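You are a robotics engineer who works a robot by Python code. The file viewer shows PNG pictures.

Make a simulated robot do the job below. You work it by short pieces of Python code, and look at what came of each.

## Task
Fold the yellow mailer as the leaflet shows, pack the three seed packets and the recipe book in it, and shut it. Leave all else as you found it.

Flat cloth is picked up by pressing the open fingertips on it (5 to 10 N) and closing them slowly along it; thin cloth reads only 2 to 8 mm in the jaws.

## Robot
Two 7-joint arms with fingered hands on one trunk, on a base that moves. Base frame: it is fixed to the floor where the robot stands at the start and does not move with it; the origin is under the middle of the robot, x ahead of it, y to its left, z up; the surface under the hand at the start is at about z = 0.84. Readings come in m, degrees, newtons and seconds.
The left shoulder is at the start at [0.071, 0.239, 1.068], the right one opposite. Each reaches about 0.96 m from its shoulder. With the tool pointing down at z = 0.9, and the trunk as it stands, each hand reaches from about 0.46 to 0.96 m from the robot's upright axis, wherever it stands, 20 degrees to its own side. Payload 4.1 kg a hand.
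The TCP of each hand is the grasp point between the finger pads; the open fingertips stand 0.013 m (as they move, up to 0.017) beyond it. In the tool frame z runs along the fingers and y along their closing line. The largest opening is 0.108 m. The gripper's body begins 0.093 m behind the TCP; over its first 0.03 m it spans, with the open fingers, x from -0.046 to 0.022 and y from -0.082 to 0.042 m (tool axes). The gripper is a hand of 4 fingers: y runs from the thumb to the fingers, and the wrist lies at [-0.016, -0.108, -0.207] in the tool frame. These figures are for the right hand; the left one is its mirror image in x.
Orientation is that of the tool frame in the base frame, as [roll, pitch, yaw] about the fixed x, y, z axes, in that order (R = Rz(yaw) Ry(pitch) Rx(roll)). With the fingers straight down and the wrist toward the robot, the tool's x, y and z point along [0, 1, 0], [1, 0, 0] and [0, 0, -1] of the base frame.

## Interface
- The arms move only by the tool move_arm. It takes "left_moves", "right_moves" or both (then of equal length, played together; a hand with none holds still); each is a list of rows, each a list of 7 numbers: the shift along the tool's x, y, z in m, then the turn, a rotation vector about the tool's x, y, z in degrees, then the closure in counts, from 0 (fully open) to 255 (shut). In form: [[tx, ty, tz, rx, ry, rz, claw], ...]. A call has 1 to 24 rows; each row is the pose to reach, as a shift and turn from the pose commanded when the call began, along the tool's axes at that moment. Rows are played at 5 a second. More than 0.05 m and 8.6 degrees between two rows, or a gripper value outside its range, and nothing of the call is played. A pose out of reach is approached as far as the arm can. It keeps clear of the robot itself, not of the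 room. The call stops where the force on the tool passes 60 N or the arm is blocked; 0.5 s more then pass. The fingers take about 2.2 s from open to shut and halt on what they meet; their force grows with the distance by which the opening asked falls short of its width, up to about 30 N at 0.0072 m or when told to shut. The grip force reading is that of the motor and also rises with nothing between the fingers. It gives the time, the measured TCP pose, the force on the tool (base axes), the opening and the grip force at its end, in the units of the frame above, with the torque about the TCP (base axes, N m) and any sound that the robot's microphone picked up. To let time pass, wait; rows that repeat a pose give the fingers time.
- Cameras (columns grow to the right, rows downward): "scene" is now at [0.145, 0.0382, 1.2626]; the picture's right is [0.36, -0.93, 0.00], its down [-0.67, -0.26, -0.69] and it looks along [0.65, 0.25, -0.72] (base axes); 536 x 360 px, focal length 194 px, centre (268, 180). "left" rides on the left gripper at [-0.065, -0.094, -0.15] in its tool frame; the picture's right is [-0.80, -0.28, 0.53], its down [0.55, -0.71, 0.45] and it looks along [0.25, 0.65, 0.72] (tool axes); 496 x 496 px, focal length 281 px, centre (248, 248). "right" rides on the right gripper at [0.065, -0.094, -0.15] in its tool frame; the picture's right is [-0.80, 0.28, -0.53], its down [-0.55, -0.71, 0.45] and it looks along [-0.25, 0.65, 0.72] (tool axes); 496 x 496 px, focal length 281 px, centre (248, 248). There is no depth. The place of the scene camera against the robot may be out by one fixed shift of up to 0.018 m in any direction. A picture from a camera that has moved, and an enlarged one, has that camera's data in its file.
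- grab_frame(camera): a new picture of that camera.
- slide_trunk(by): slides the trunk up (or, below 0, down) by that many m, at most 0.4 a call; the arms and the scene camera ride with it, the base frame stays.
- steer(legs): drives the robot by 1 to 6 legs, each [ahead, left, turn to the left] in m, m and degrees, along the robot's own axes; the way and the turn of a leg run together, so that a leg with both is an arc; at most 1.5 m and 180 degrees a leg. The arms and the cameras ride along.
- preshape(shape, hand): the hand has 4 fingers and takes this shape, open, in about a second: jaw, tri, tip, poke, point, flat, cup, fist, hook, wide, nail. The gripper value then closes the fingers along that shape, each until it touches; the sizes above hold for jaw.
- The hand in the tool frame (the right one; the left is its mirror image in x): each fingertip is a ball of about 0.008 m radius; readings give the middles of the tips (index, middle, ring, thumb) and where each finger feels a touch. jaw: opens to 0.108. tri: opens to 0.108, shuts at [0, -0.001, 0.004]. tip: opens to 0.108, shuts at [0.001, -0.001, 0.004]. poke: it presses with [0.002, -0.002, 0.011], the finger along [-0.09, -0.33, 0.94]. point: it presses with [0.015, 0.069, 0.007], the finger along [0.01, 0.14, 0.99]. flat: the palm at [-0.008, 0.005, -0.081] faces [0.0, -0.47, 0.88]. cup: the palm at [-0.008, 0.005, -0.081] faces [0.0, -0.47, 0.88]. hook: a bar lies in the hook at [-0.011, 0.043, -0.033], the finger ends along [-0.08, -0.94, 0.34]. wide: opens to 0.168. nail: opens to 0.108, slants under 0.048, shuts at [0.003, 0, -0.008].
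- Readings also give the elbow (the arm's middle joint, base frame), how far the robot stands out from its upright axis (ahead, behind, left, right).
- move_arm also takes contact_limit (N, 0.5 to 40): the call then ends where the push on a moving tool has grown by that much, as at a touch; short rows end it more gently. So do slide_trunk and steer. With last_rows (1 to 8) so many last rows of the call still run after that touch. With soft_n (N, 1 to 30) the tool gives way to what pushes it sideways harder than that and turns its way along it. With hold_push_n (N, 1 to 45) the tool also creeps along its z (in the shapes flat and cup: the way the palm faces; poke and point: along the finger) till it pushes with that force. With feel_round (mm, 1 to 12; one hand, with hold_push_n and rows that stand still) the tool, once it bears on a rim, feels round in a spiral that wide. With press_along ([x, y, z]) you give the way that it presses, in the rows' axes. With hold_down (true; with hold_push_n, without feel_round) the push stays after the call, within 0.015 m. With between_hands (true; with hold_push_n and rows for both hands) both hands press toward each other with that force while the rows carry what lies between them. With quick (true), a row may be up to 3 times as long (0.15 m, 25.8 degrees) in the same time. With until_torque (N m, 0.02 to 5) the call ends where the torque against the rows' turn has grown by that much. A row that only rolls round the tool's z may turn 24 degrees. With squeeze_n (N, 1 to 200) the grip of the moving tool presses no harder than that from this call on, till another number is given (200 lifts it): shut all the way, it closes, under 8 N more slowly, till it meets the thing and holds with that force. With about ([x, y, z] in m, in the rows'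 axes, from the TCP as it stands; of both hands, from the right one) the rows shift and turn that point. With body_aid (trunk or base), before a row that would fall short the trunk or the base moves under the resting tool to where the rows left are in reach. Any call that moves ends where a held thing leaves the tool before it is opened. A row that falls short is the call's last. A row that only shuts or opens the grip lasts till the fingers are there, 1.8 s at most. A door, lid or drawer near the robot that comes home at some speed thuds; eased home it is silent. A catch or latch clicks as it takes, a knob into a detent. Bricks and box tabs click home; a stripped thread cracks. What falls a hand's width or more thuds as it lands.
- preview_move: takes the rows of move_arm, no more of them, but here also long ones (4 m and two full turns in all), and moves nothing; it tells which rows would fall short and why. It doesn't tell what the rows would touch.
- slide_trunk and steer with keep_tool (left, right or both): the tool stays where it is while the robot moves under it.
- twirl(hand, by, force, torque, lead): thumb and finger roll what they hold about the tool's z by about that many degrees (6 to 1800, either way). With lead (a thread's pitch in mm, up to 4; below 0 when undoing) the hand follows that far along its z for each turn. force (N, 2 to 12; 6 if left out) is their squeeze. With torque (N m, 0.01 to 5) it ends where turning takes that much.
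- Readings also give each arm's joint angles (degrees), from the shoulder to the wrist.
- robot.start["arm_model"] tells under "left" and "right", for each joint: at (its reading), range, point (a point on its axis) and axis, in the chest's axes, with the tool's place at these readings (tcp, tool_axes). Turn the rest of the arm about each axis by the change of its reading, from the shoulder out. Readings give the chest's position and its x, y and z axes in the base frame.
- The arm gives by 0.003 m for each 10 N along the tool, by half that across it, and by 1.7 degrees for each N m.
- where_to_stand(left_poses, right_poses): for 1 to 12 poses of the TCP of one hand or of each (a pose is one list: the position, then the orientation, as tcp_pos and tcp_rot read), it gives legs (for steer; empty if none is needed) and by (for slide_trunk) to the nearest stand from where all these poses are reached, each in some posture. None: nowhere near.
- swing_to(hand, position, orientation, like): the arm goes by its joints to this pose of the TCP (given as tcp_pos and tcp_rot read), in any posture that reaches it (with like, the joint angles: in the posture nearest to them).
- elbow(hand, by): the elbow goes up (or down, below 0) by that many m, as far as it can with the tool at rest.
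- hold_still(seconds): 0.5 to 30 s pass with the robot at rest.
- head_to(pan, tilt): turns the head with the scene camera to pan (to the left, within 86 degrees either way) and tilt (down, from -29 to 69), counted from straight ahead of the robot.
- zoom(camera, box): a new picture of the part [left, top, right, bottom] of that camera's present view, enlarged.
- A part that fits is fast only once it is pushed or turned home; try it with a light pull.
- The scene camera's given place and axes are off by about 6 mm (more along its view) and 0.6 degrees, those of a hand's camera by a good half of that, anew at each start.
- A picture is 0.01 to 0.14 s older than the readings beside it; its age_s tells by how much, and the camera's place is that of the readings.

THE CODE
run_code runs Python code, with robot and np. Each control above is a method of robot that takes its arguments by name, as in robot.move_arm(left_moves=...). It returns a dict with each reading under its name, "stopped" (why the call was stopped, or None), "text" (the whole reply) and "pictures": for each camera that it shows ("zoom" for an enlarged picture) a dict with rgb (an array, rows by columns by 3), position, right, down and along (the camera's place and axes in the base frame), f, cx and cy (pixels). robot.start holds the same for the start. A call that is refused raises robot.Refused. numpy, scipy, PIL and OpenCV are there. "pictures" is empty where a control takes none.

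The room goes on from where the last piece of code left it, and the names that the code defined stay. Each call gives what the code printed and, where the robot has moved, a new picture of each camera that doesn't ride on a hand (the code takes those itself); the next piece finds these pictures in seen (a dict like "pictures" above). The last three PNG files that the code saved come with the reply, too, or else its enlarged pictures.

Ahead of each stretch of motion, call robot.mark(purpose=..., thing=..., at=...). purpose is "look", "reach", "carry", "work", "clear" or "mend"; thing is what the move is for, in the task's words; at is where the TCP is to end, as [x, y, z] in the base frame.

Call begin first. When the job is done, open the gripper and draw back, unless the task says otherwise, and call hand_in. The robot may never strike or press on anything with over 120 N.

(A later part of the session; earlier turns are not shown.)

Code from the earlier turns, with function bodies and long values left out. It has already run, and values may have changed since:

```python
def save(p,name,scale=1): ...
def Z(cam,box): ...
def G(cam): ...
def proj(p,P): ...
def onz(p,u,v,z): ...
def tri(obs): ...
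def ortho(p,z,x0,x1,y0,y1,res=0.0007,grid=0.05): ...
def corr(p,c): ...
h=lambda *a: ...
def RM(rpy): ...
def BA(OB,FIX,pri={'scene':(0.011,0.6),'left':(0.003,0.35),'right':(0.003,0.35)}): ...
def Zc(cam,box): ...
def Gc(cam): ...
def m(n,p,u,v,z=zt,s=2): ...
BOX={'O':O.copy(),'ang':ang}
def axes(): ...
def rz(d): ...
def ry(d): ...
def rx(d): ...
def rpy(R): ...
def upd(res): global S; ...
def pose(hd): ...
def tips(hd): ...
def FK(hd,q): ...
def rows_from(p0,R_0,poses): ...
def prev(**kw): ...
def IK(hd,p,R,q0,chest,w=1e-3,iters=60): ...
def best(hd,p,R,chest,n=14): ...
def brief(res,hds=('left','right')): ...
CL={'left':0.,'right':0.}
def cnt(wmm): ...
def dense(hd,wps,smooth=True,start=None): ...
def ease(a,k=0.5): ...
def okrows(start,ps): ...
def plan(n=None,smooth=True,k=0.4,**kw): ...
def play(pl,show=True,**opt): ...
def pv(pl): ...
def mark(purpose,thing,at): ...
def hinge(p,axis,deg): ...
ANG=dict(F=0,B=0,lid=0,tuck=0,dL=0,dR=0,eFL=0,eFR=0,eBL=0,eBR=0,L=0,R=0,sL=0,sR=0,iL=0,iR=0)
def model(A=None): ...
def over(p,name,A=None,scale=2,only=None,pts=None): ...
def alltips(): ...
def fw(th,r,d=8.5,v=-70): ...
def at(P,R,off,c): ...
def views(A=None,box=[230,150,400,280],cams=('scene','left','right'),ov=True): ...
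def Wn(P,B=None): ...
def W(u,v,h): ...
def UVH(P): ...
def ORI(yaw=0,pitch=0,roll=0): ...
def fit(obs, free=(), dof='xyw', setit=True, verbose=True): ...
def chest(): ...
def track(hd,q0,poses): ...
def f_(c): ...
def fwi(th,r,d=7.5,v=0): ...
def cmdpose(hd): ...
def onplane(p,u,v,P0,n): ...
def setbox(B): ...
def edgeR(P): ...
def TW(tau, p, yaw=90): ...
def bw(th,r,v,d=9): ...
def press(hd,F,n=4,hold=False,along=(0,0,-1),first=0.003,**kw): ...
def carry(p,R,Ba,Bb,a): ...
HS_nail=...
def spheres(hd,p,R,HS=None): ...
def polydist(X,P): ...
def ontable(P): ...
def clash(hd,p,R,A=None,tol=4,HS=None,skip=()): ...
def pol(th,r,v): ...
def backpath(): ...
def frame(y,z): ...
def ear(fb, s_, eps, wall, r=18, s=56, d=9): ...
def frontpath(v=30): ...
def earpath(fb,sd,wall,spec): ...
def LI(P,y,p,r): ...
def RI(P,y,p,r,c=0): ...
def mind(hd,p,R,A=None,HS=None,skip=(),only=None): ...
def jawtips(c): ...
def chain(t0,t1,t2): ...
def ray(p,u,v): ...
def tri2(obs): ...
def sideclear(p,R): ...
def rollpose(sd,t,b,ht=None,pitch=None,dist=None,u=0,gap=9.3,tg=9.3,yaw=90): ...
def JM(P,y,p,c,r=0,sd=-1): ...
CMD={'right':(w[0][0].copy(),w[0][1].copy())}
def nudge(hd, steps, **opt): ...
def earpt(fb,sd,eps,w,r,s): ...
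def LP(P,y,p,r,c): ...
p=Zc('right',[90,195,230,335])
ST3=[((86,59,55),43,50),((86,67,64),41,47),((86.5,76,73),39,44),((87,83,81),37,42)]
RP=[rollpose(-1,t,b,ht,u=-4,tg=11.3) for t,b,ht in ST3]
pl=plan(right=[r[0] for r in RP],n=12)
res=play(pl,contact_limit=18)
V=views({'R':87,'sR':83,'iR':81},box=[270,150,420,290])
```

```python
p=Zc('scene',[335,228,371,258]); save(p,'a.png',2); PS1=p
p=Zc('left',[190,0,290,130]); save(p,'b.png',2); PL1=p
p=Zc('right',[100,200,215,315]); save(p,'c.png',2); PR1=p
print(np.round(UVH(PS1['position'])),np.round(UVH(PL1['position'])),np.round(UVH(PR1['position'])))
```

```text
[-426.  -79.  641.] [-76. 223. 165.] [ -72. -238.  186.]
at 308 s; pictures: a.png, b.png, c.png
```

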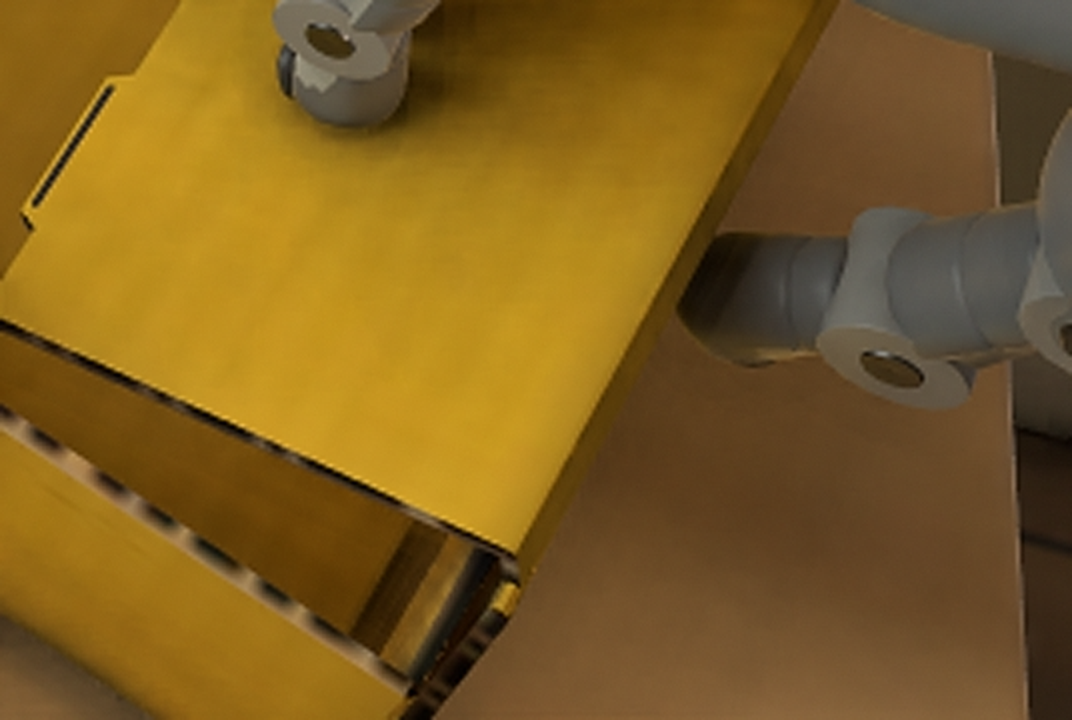

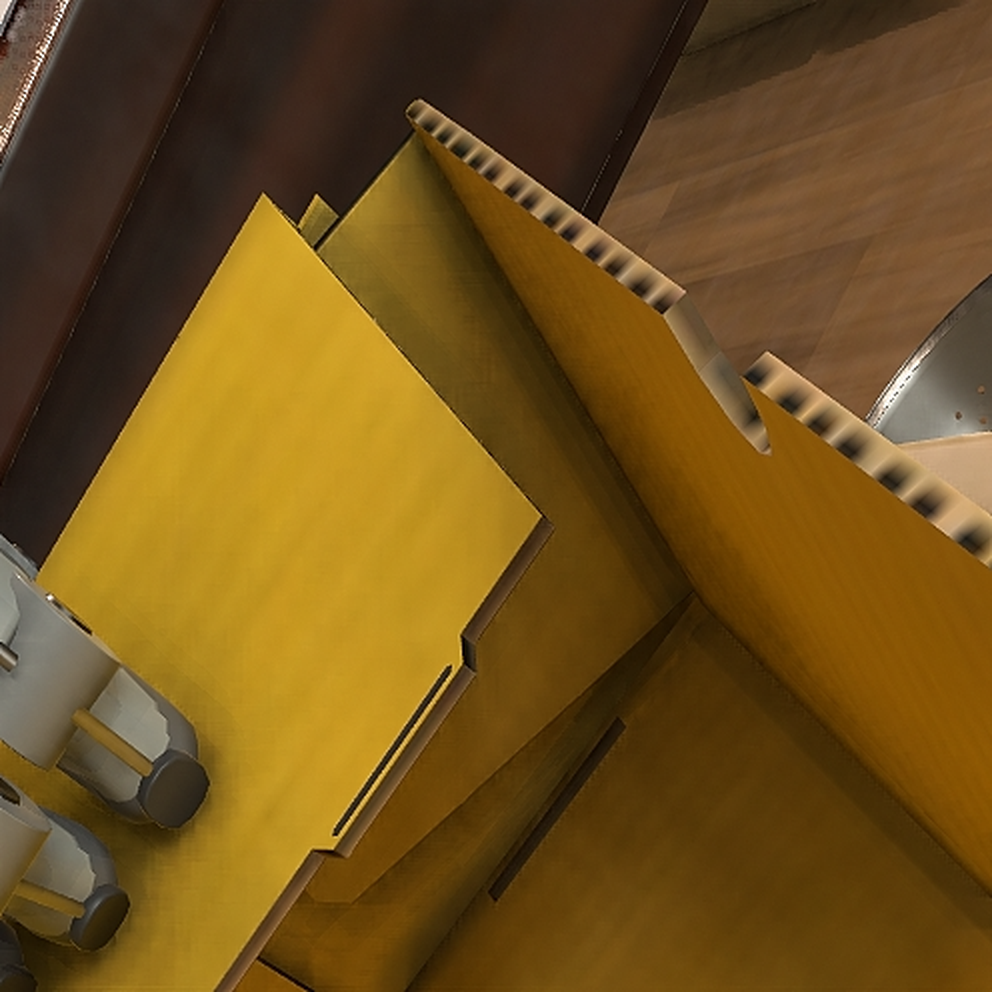

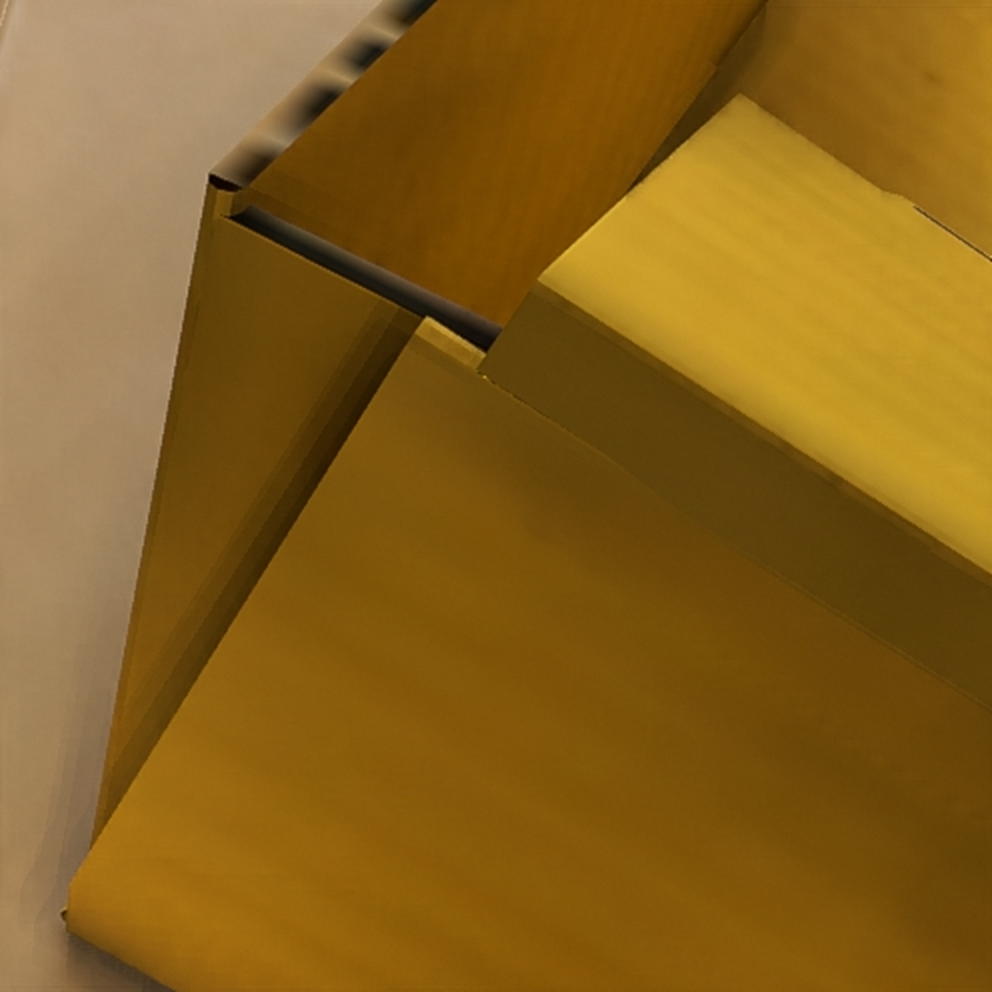

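```python
p=Zc('left',[130,80,260,210]); save(p,'a.png',2); PL2=p
A0=dict(ANG); ANG.update(R=89,sR=15,iR=102,F=79)
obs=[(PL1,695,597,'base',0),(PL1,625,725,'slotR0',0),(PL1,497,901,'slotR0',1),(PL1,355,903,'eFR',1),(PL1,310,903,'eFR',2),(PL1,413,110,'F',1),(PL1,316,195,'R',1),(PL1,265,197,'sR',1),(PL1,547,522,'iR',1),(V['left'],788,403,'base',3),(V['left'],718,221,'F',5)]
B1,A1=fit(obs,free=('F','eFR','R','sR','iR'),dof='xywz',setit=False)
M=model(A1)
print(np.round(M['eFR'],1)); print(np.round(M['sR'],1)); print(np.round(M['iR'][[0,1]],1))
Bs=dict(BOX); BOX.update(B1); over(PL1,'b.png',A1); over(PL2,'c.png',A1); BOX.update(Bs)
```

```text
O [ 0.5746 -0.0445  0.8447] rpy [  0.       0.     -19.1271] {'F': np.float64(77.6), 'eFR': np.float64(90.1), 'R': np.float64(94.3), 'sR': np.float64(29.2), 'iR': np.float64(78.1)} res [11. 10. 10.  2. 11.  3.  2.  1.  0.  1.  4.]
[[ -78.4 -116.5    2. ]
 [ -11.5 -116.4   16.7]
 [  -8.5 -116.4   21.4]
 [ -18.8 -116.4   68.3]
 [ -46.6 -116.4   76. ]
 [ -93.  -116.5   68.4]]
[[ -74.5 -112.4   75.8]
 [ -74.5 -108.5   81.6]
 [  74.5 -108.5   81.6]
 [  74.5 -112.4   75.8]]
[[ -74.5 -108.5   81.6]
 [ -71.5  -43.    55.6]]
at 308 s; pictures: a.png, b.png, c.png
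```

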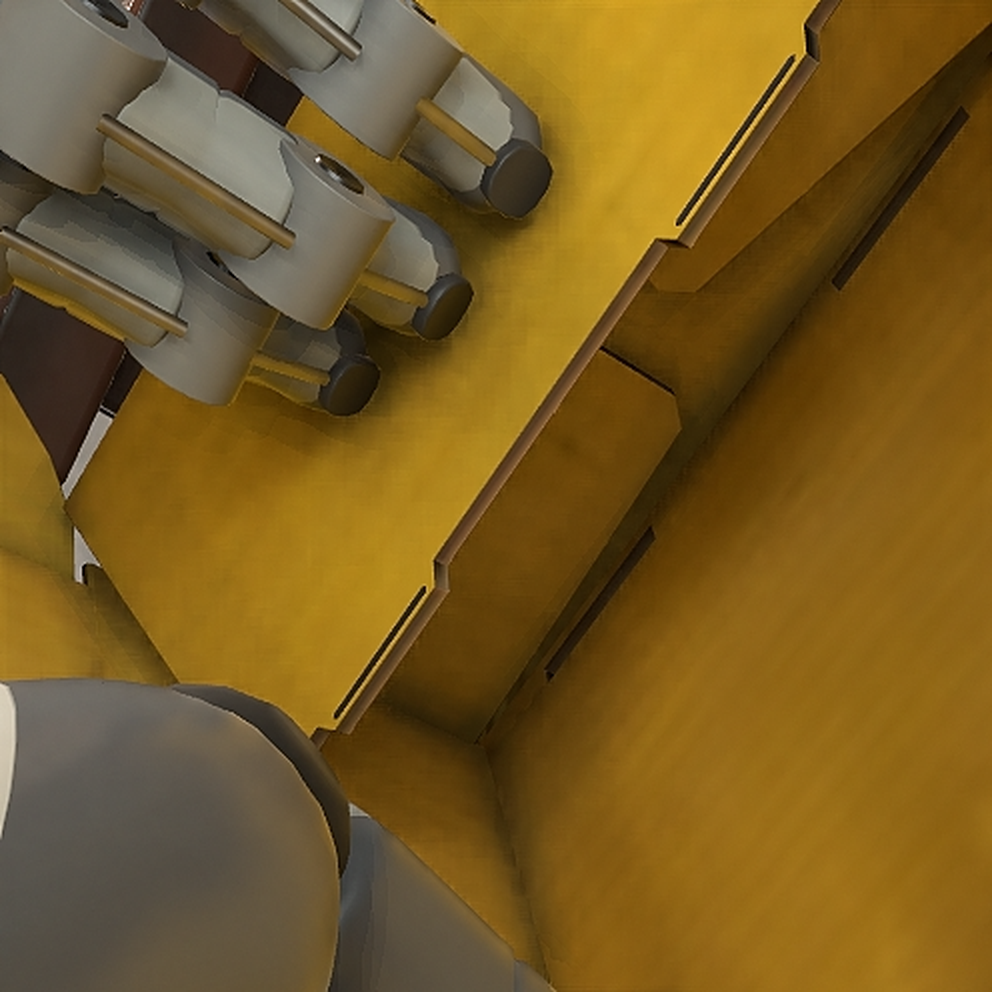

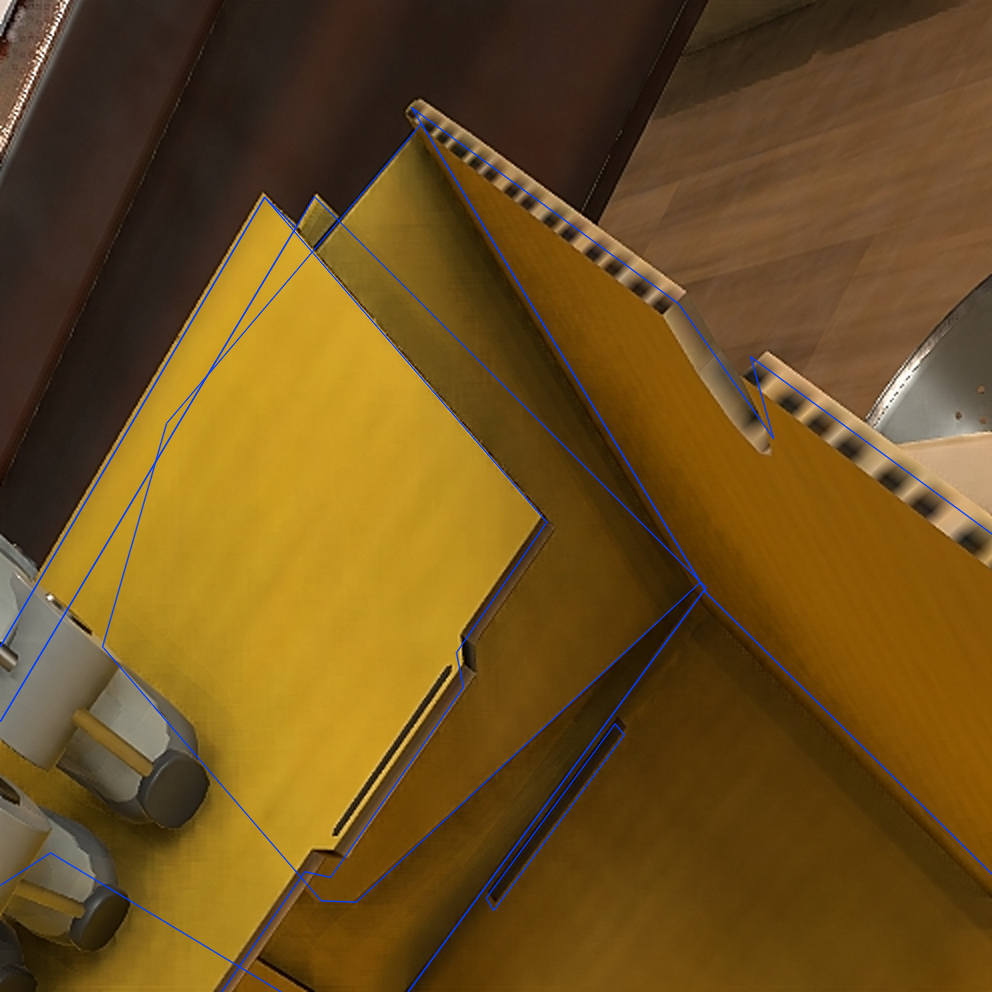

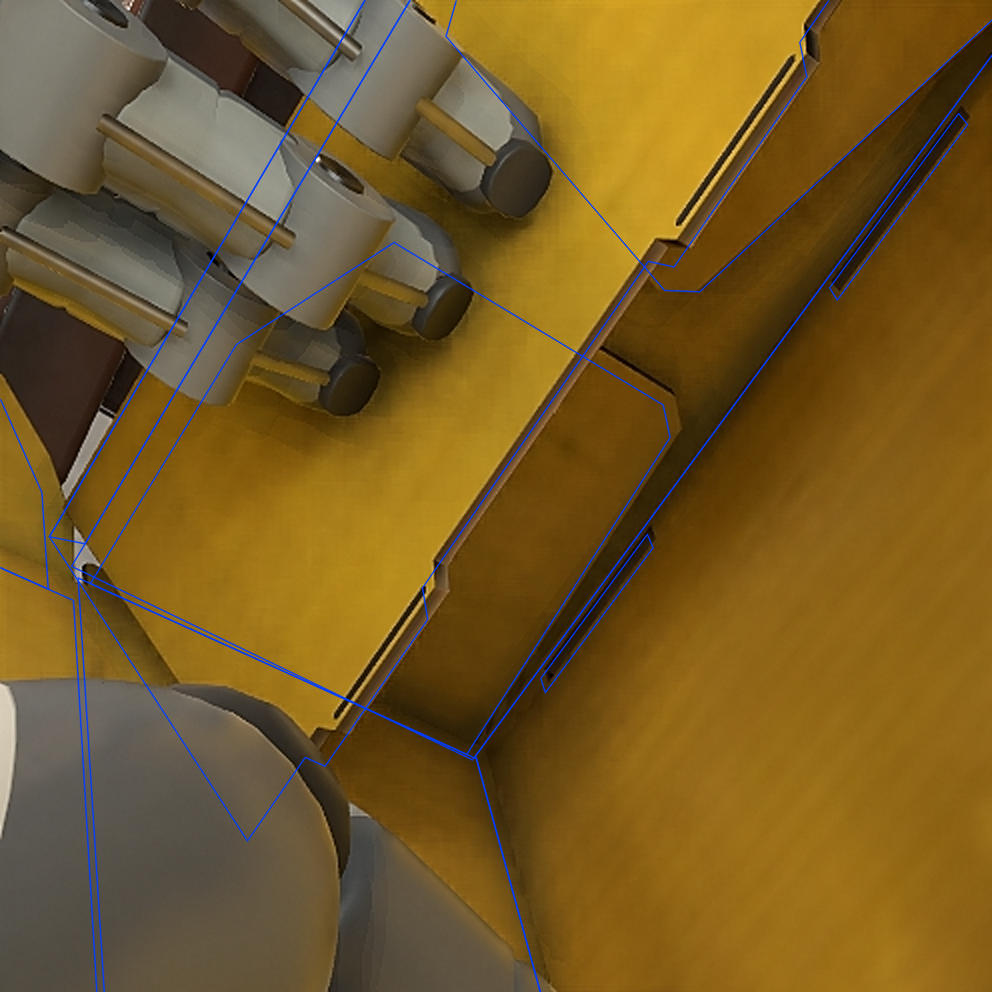

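```python
def ang2(p,a,b):
    d=proj(p,Wn(b))-proj(p,Wn(a)); return round(float(np.degrees(np.arctan2(-d[1],d[0]))),1)
for e in (88,92,96,100,104,108):
    M=model({'F':77.6,'eFR':e})['eFR']; print(e,'scene',ang2(PS1,M[5],M[4]),'right',ang2(PR1,M[5],M[4]))
print('u dir',ang2(PS1,[-75,-118,80],[0,-118,80]),ang2(PR1,[-75,-118,80],[-30,-118,80]))
print('seen scene',np.degrees(np.arctan2(132,68)),'spine',np.degrees(np.arctan2(555,285)),'seen right',np.degrees(np.arctan2(-(350-217),490-232)),'spine',np.degrees(np.arctan2(-(572-280),992-540)))
for t0,t1 in ((90,0),(90,15),(90,30),(90,45),(94,29)):
    M=model({'R':t0,'sR':t1,'iR':115-t1+90-t0})
    print(t0,t1,[np.round(proj(PS1,Wn(x))*2) for x in (M['F'][1],M['R'][1],M['sR'][0],M['sR'][1],M['iR'][1])],[np.round(proj(PR1,Wn(x))*2) for x in (M['F'][1],M['R'][1],M['sR'][0],M['sR'][1],M['iR'][1])])
```

```text
88 scene 58.6 right -26.7
92 scene 63.5 right -24.1
96 scene 68.2 right -21.6
100 scene 72.9 right -19.1
104 scene 77.5 right -16.7
108 scene 81.9 right -14.3
u dir 62.0 -32.5
seen scene 62.74467162505693 spine 62.81888891452278 seen right -27.271280795741003 spine -32.86317554470773
90 0 [array([427., 687.]), array([495., 595.]), array([508., 570.]), array([526., 546.]), array([  5., 330.])] [array([251., 248.]), array([458., 324.]), array([513., 359.]), array([559., 290.]), array([718., 138.])]
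90 15 [array([427., 687.]), array([495., 595.]), array([508., 570.]), array([511., 538.]), array([ -7., 322.])] [array([251., 248.]), array([458., 324.]), array([513., 359.]), array([569., 277.]), array([723., 130.])]
90 30 [array([427., 687.]), array([495., 595.]), array([508., 570.]), array([497., 532.]), array([-20., 317.])] [array([251., 248.]), array([458., 324.]), array([513., 359.]), array([574., 269.]), array([726., 127.])]
90 45 [array([427., 687.]), array([495., 595.]), array([508., 570.]), array([482., 528.]), array([-32., 315.])] [array([251., 248.]), array([458., 324.]), array([513., 359.]), array([575., 269.]), array([726., 127.])]
94 29 [array([427., 687.]), array([454., 569.]), array([467., 544.]), array([452., 505.]), array([-59., 294.])] [array([251., 248.]), array([490., 281.]), array([544., 316.]), array([604., 228.]), array([744., 101.])]
at 308 s; pictures: none, as the robot has not moved
```

```python
ANG.update(R=89,sR=5,iR=110,F=77.6,eFR=90)
CL['right']=cnt(49)
mark('work','press the right inner wall down on the ears',pose('right')[0]-[0,0,0.008])
res=press('right',20,n=14,hold=True,first=0.003)
p=Zc('left',[130,0,300,200]); over(p,'b.png'); PL1=p
p=Zc('right',[100,200,215,315]); save(p,'c.png',2); PR1=p
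p=Zc('scene',[325,215,385,265]); over(p,'a.png'); PS1=p
```

```text
t 311.6 stopped: None
right uvh [ -11.5 -104.    64.6] rpy [165.5, 0.0, 161.0] F [0.0, -0.4, 6.6] T [0.2, -0.01, 0.0] w 0.0472 g 0.0 q [58, 66, -96, 105, -32, 10, 94]
   tips [[-20.1, -70.0, 68.2], [-1.5, -67.4, 69.8], [15.2, -74.6, 71.9], [-9.5, -128.2, 55.0]]
  > left_mean force: [0.04, -0.49, 0.79]
  > left_touch: [[-0.0006, 0.0019, -0.0038], -, -, [-0.0036, -0.0013, -0.0098]]
  > right_mean force: [-0.28, -0.11, 6.43]
  > right_still pressing with: 20
  > right_touch: [[0.0105, 0.0307, 0.0109], [-0.0069, 0.0352, 0.0128], [-0.0315, 0.0296, 0.0074], -]
  > right joints allow a turn about the tool's z of: [150.0, -290.0]
  > stops so far: 1
at 312 s; pictures: scene, b.png, c.png, a.png
```

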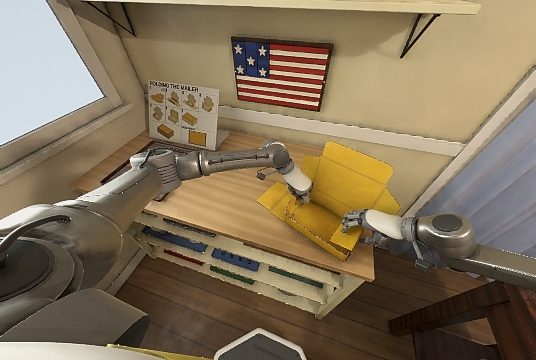

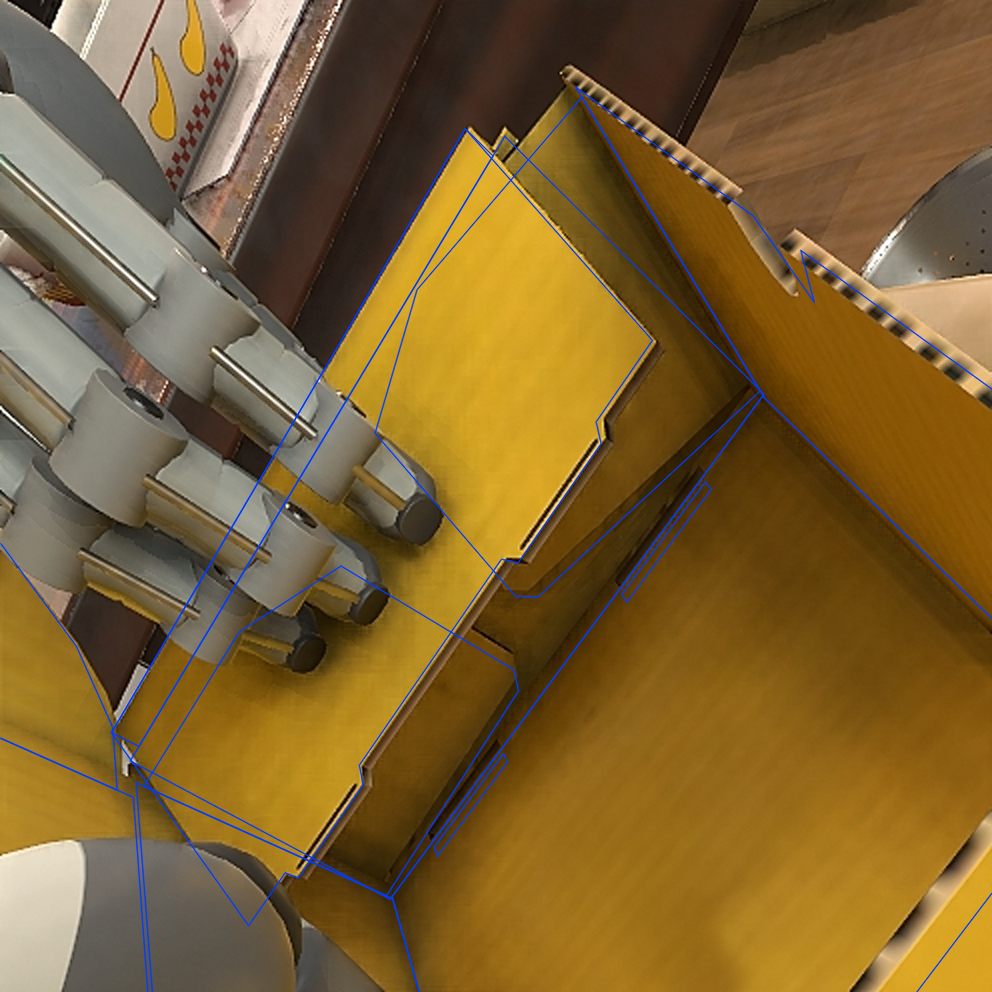

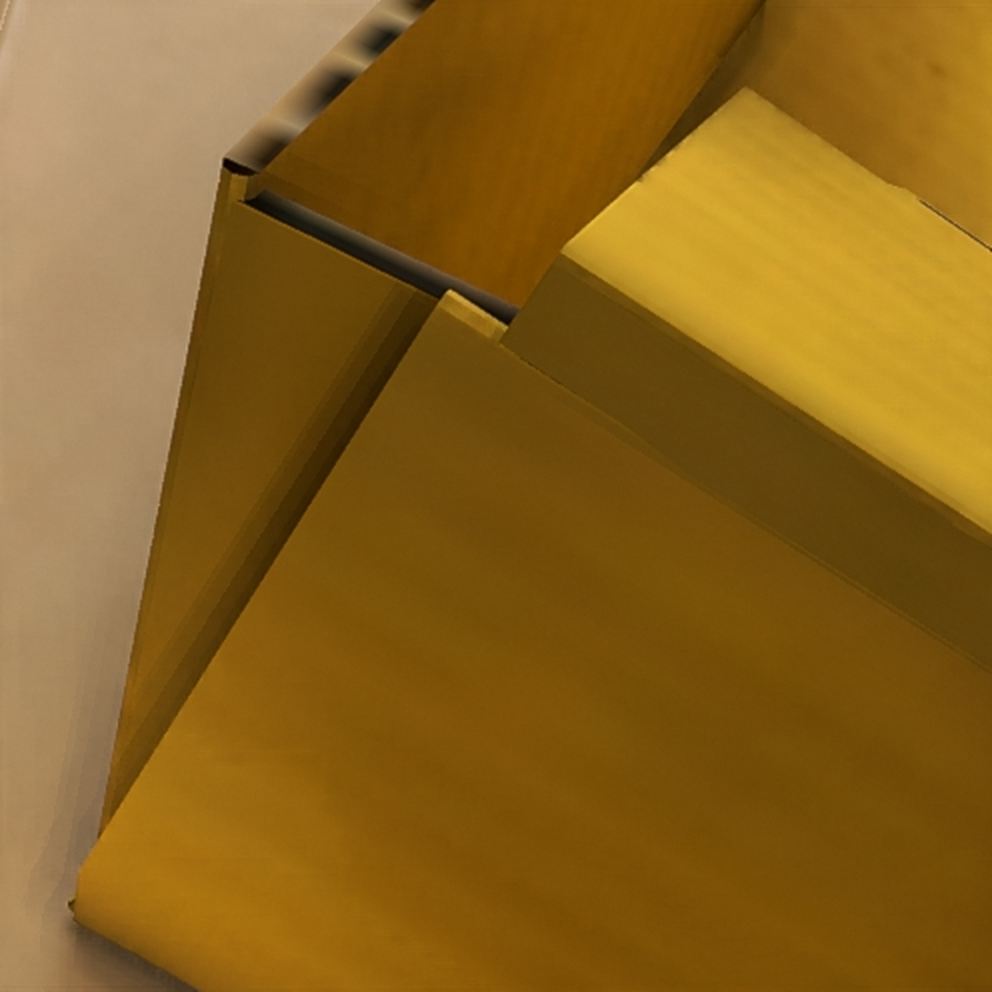

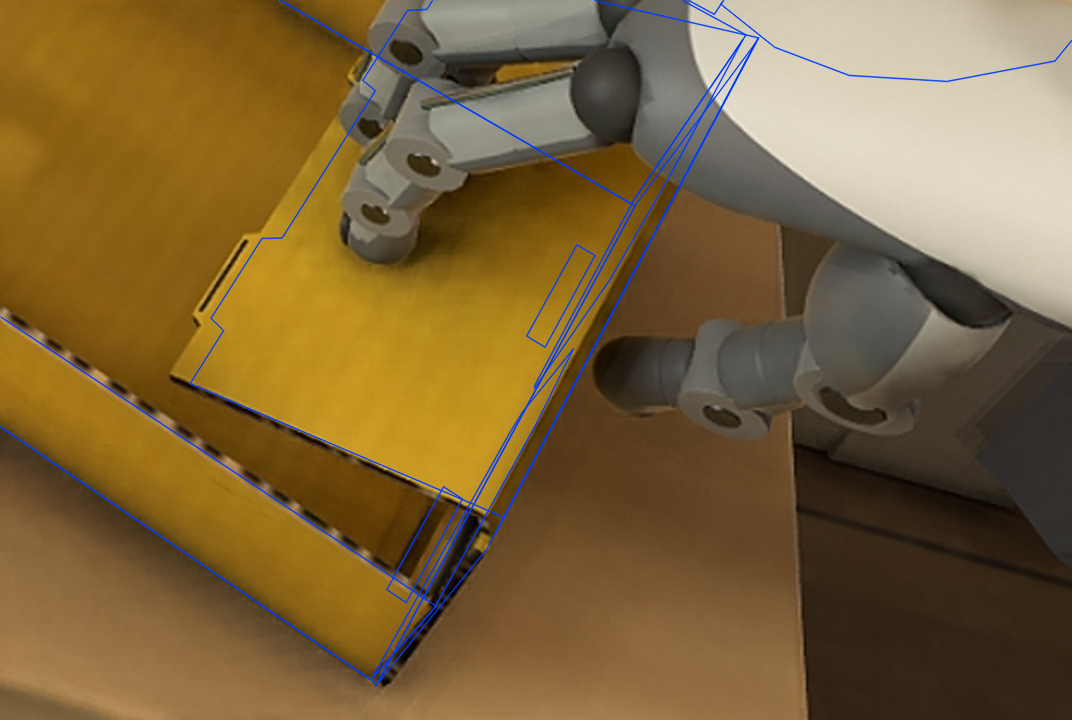

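```python
res=press('right',20,n=14,hold=True,first=0.003)
p=Zc('left',[130,0,300,200]); over(p,'b.png'); PL1=p
p=Zc('right',[100,200,215,315]); save(p,'c.png',2); PR1=p
p=Zc('scene',[325,215,385,265]); over(p,'a.png'); PS1=p
```

```text
t 314.9 stopped: None
right uvh [ -12.2 -102.6   58.4] rpy [164.5, 0.4, 161.3] F [0.6, 1.8, 18.9] T [0.64, -0.26, 0.11] w 0.0485 g 0.1 q [56, 65, -94, 104, -32, 10, 92]
   tips [[-21.6, -69.0, 63.8], [-2.4, -66.1, 64.3], [14.6, -73.0, 67.2], [-10.0, -126.7, 48.4]]
  > left_mean force: [1.45, -1.29, 0.31]
  > left_touch: [[-0.0011, 0.0017, -0.0034], -, -, [-0.0037, -0.0016, -0.0102]]
  > right_mean force: [-0.64, 1.33, 18.35]
  > right_still pressing with: 20
  > right_touch: [[0.01, 0.0327, 0.0102], [-0.0064, 0.035, 0.0125], [-0.0303, 0.0299, 0.0075], -]
  > right joints allow a turn about the tool's z of: [150.0, -290.0]
  > stops so far: 1
at 315 s; pictures: scene, b.png, c.png, a.png
```

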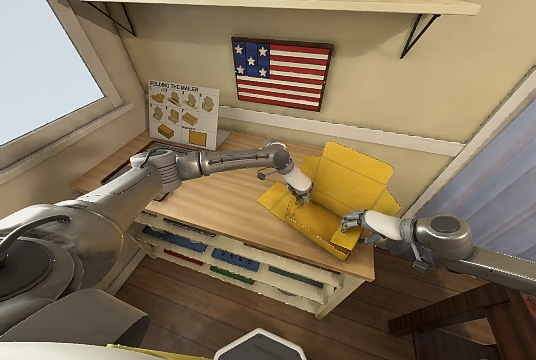

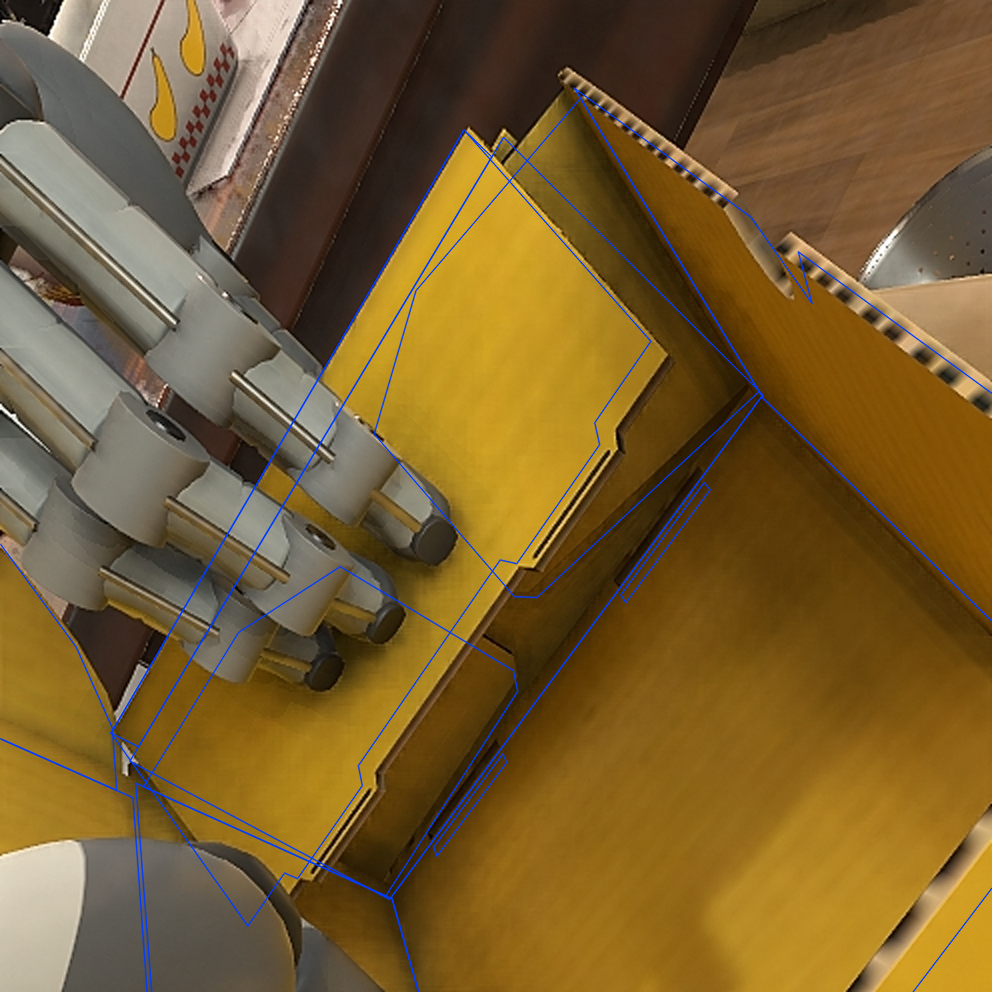

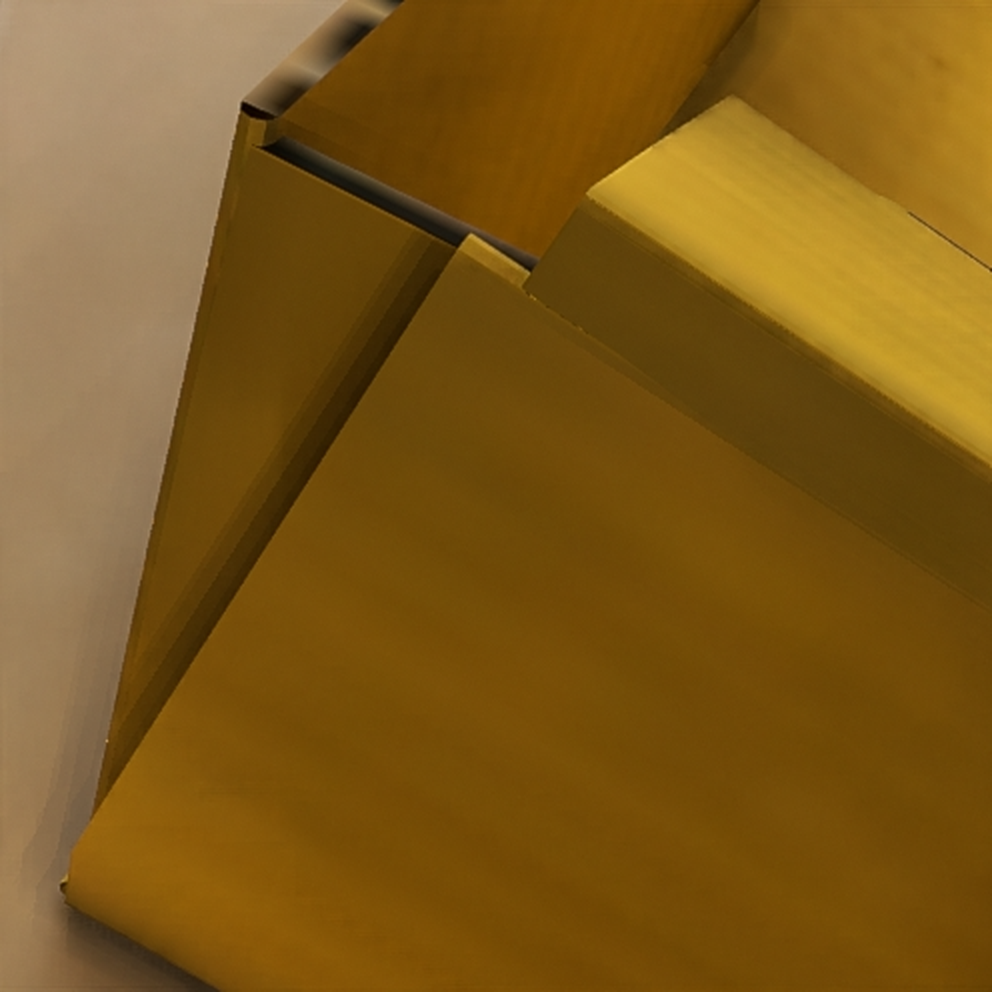

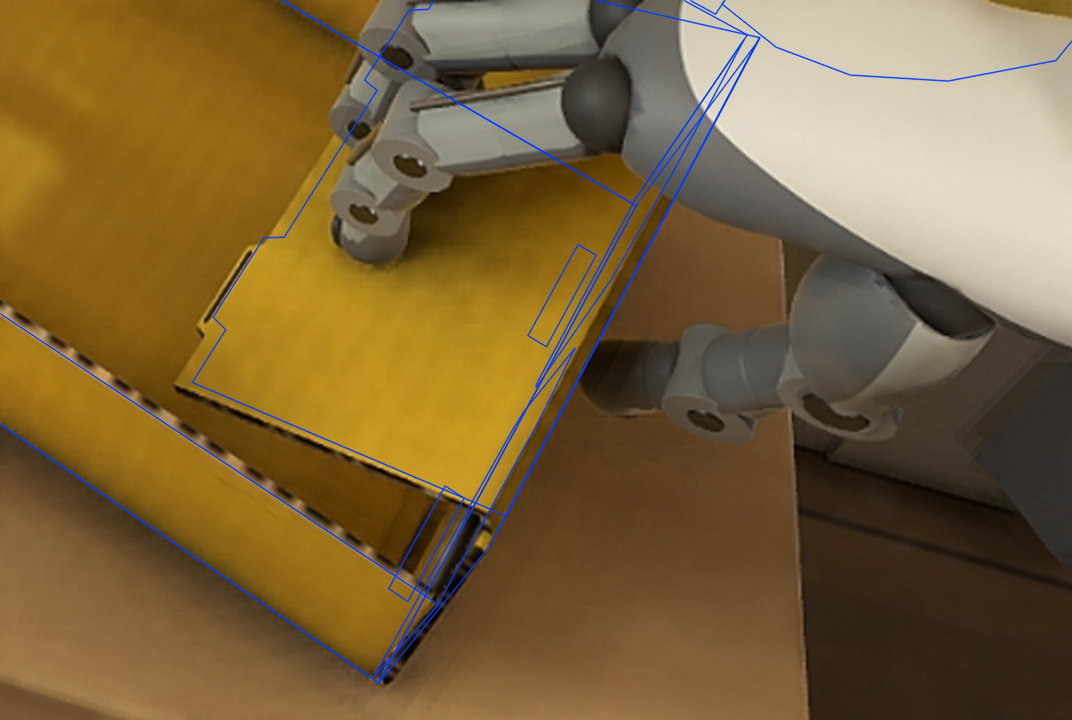

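```python
res=upd(robot.hold_still(seconds=2.5)); brief(res,('right',))
p=Zc('left',[130,0,300,200]); over(p,'b.png'); PL1=p
```

```text
t 317.4 stopped: None
right uvh [ -12.  -102.5   58.3] rpy [164.6, 0.8, 161.3] F [-0.1, 2.9, 18.8] T [0.51, -0.39, 0.07] w 0.0499 g 0.0 q [56, 65, -94, 104, -32, 10, 92]
   tips [[-21.4, -68.9, 63.6], [-2.5, -66.9, 65.6], [14.5, -73.2, 66.3], [-9.9, -127.2, 49.1]]
  > left_mean force: [1.32, -1.36, 0.03]
  > left_touch: [[-0.0001, 0.0021, -0.0041], -, -, [-0.0036, -0.0017, -0.0112]]
  > right_mean force: [-0.15, 3.06, 19.73]
  > right_still pressing with: 20
  > right_touch: [[0.0105, 0.0324, 0.0087], [-0.0065, 0.0345, 0.0122], [-0.0306, 0.0304, 0.0087], [-0.0025, -0.0177, 0.004]]
  > stops so far: 1
at 317 s; pictures: scene, b.png
```

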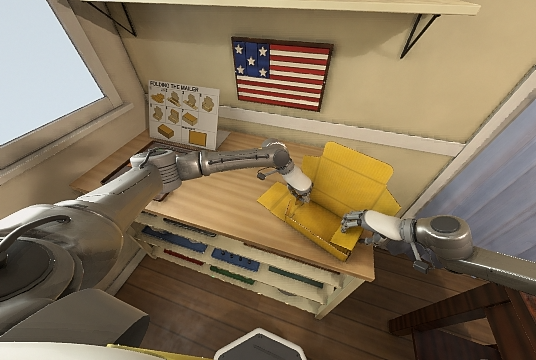

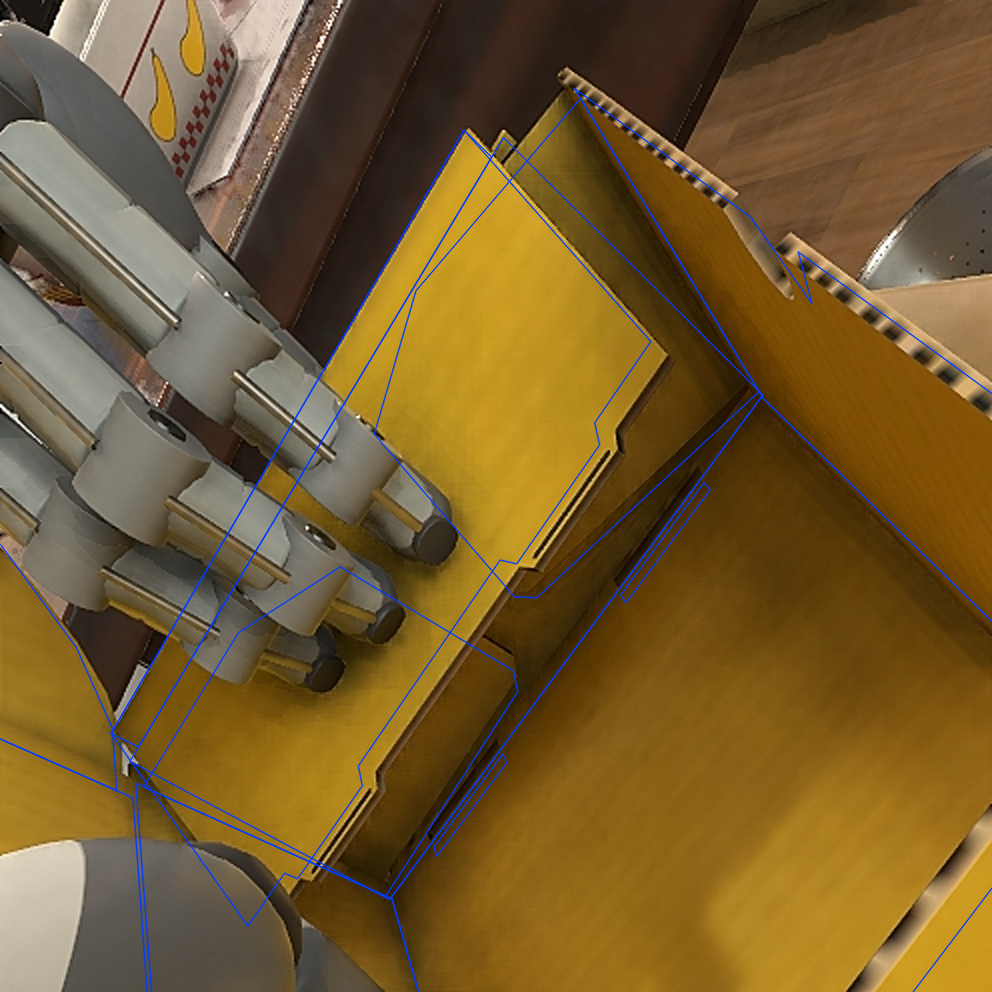

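```python
p0,R0_=pose('right')
rows=[[*map(float,R0_.T@np.array([0,0,d])),0,0,0,float(CL['right'])] for d in (0.006,0.012)]
mark('mend','front right ear jammed in the roll',p0+[0,0,0.006])
res=upd(robot.move_arm(right_moves=rows)); brief(res,('right',))
t=LP(earpt(1,1,82,90,40,60)-[0,0,0.003],-90,0,17,255)
mark('work','hold the mailer down by the back left ear',t[0])
res=upd(robot.move_arm(left_moves=rows_from(*CMD['left'],[t,t]))); CMD['left']=t[:2]; brief(res,('left',))
HS_jaw=[h for h in HS_nail if h[0] not in ('mdPIP','mdDIP','rgPIP','rgDIP')]
def HSj(c):
    a=c/255.; out=[]
    for n,(x,y,z),r in HS_jaw:
        k={'thtip':52,'thIP':42,'thMCP':22,'thbase':8,'ixtip':-54,'ixDIP':-42,'ixPIP':-18}.get(n,0)
        x={'ixtip':9,'ixDIP':8,'ixPIP':7}.get(n,x)
        out.append((n,(x+(8*a if n=='thtip' else 0),y+k*a,z),r))
        if n in('ixtip','ixDIP','ixPIP'):
            out.append(('md'+n[2:],(x-19,y+k*a,z),r)); out.append(('rg'+n[2:],(x-37,y+k*a,z-4),r))
    return out
def RG(P,y,p,c,r=0): return at(P,ORI(y,p,r),np.array([-28,62-54*c/255,0])/1000,c)
def ringpt(t,b,u,gap=9.3):
    H0,H1,H2,e,n=chain(*t); F=H2+b*e+gap*n; return W(u,-(118+F[0]),F[1])
print(np.round(UVH(ringpt((90,5,108),44,0))))
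sw=[RG(ringpt((90,5,106),44,6),84,8,95),RG(ringpt((90,5,106),44,0),66,6,40),RG(ringpt((90,5,106),44,-4),45,6,22),RG(ringpt((90,5,106),44,-6),22,7,25),RG(ringpt((90,5,106),44,-8),14,8,45)]
pl=plan(right=sw,n=16); pv(pl)
for q,Q,c in pl['right']: print(np.round(UVH(q+Q@jawtips(c)[0])),np.round(UVH(q+Q@jawtips(c)[1])),round(c),sideclear(q,Q),clash('right',q,Q,{'R':90,'sR':5,'iR':106,'B':90},HS=HSj(c),tol=2))
```

```text
t 318.4 stopped: None
right uvh [ -11.3 -104.8   63.9] rpy [165.6, 0.2, 161.2] F [0.8, 2.1, 2.6] T [0.05, -0.08, 0.03] w 0.046 g 0.0 q [58, 66, -96, 105, -32, 10, 94]
   tips [[-18.9, -72.0, 67.6], [-1.3, -70.5, 68.7], [17.2, -77.6, 69.7], [-9.2, -129.5, 54.6]]
  > left_touch: [[-0.0002, 0.0018, -0.0036], -, -, [-0.0042, -0.0024, -0.0102]]
  > right_touch: [[0.008, 0.0279, 0.0089], -, [-0.0309, 0.0284, 0.0094], -]
  > right joints allow a turn about the tool's z of: [150.0, -290.0]
  > stops so far: 1
t 319.2 stopped: None
left uvh [ 24.3 124.9  32.3] rpy [179.9, -16.9, -18.8] F [1.2, -0.9, 7.9] T [-0.02, 0.05, -0.03] w 0.0009 g 10.4 q [51, 40, -60, 94, 87, -54, -64]
   tips [[17.6, 117.5, 39.5], [14.2, 126.7, 94.9], [30.8, 130.6, 108.1], [20.0, 132.5, 40.7]]
  > left_touch: [[-0.0018, 0.0017, -0.0031], -, -, [-0.0032, -0.0018, -0.0105]]
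  > right_touch: [[0.0084, 0.0282, 0.0095], [-0.0067, 0.0328, 0.0127], -, -]
  > left joints allow a turn about the tool's z of: [210.0, -130.0]
  > stops so far: 1
[  0. -73.  73.]
rows 16
every row is in reach
right fingertips at the last pose, as now bent (base frame): [[0.529, -0.073, 0.908], [0.529, -0.092, 0.909], [0.522, -0.109, 0.912], [0.47, -0.079, 0.901]]
[ -7. -72.  70.] [ -16. -143.   56.] 123 403 ['ixtip/iR -2', 'mdtip/iR -3', 'rgtip/iR 0']
[-11. -71.  71.] [ -24. -150.   60.] 103 416 ['ixtip/iR 0', 'mdtip/iR -1', 'rgtip/iR 1']
[-13. -70.  71.] [ -32. -155.   61.] 86 425 ['ixtip/iR 0', 'mdtip/iR 0', 'rgtip/iR 1']
[-15. -69.  71.] [ -42. -158.   61.] 71 432 ['ixtip/iR 1', 'mdtip/iR 0', 'rgtip/iR 1']
[-16. -67.  71.] [ -54. -160.   61.] 55 441 ['mdtip/iR 0', 'rgtip/iR 1']
[-16. -65.  71.] [ -65. -160.   62.] 39 452 ['mdtip/iR 0', 'rgtip/iR 1']
[-17. -65.  71.] [ -76. -156.   61.] 34 463 ['mdtip/iR 1', 'rgtip/iR 1']
[-17. -63.  71.] [ -87. -149.   61.] 29 477 ['mdtip/iR 1', 'rgtip/iR 1']
[-17. -61.  71.] [ -96. -141.   61.] 24 491 ['rgtip/iR 1']
[-16. -59.  71.] [-103. -131.   61.] 22 506 ['rgtip/iR 1']
[-15. -58.  71.] [-108. -121.   60.] 23 521 ['rgtip/iR 1']
[-14. -57.  71.] [-113. -111.   60.] 24 536 []
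[-13. -57.  71.] [-116. -101.   59.] 25 550 []
[-13. -56.  71.] [-118.  -92.   59.] 27 563 ['rgtip/iR 1']
[-12. -56.  71.] [-116.  -84.   59.] 37 574 ['rgtip/iR 1']
[-12. -55.  71.] [-113.  -76.   58.] 45 583 []
at 319 s; pictures: scene
```

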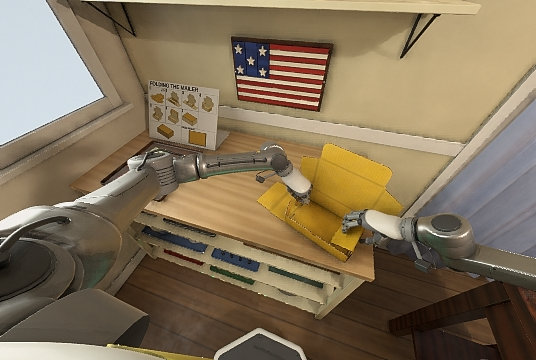

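```python
ANG.update(B=90,eBL=82)
def straddle(t,b,yaw,pitch,c,F=87,roll=0):
    p,R,c=RG(ringpt(t,b,-10),yaw,pitch,c,roll)
    for _ in range(4):
        n=np.array([-np.sin(np.radians(F)),0,-np.cos(np.radians(F))]); a=np.array([-np.cos(np.radians(F)),0,np.sin(np.radians(F))]); ds=[]
        for nm,X,r_ in spheres('right',p,R,HSj(c)):
            if nm[:2]=='th':
                x=X-[-78,0,-1]; over_=max(0,x@a-72)
                if over_<r_: ds.append(x@n-1.3-np.sqrt(r_**2-over_**2))
        p=p+BOX['R']@np.array([min(ds),0,0])/1000
    return p,R,c
s1=straddle((90,5,106),44,12,8,100)
print(np.round(UVH(s1[0]+s1[1]@jawtips(100)[0])),np.round(UVH(s1[0]+s1[1]@jawtips(100)[1])))
pl=plan(right=sw+[s1],n=19)
mark('work','push the front wall upright with the thumb',s1[0])
res=play(pl); CMD['right']=s1[:2]
V=views({'F':87,'R':88,'sR':15,'iR':98},box=[270,150,420,290])
```

```text
[-10. -55.  71.] [-90. -66.  61.]
t 324.3 stopped: None
right uvh [-51.4 -54.2  68.3] rpy [172.1, 0.1, 83.3] F [0.5, 0.8, 1.1] T [-0.03, -0.02, 0.04] w 0.0471 g 1.5 q [76, 40, -115, 131, 16, -91, 134]
   tips [[-23.4, -40.7, 67.7], [-17.5, -56.5, 69.0], [-17.4, -74.7, 71.6], [-79.4, -61.7, 61.7]]
  > left_touch: [[-0.0026, 0.0019, -0.0063], -, -, [-0.0027, -0.001, -0.0102]]
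  > right_touch: [-, -, [-0.0317, 0.0287, 0.009], [-0.0043, -0.022, 0.0039]]
  > right joints allow a turn about the tool's z of: [50.0, -360.0]
  > stops so far: 1
at 324 s; pictures: scene, a.png, b.png, c.png
```

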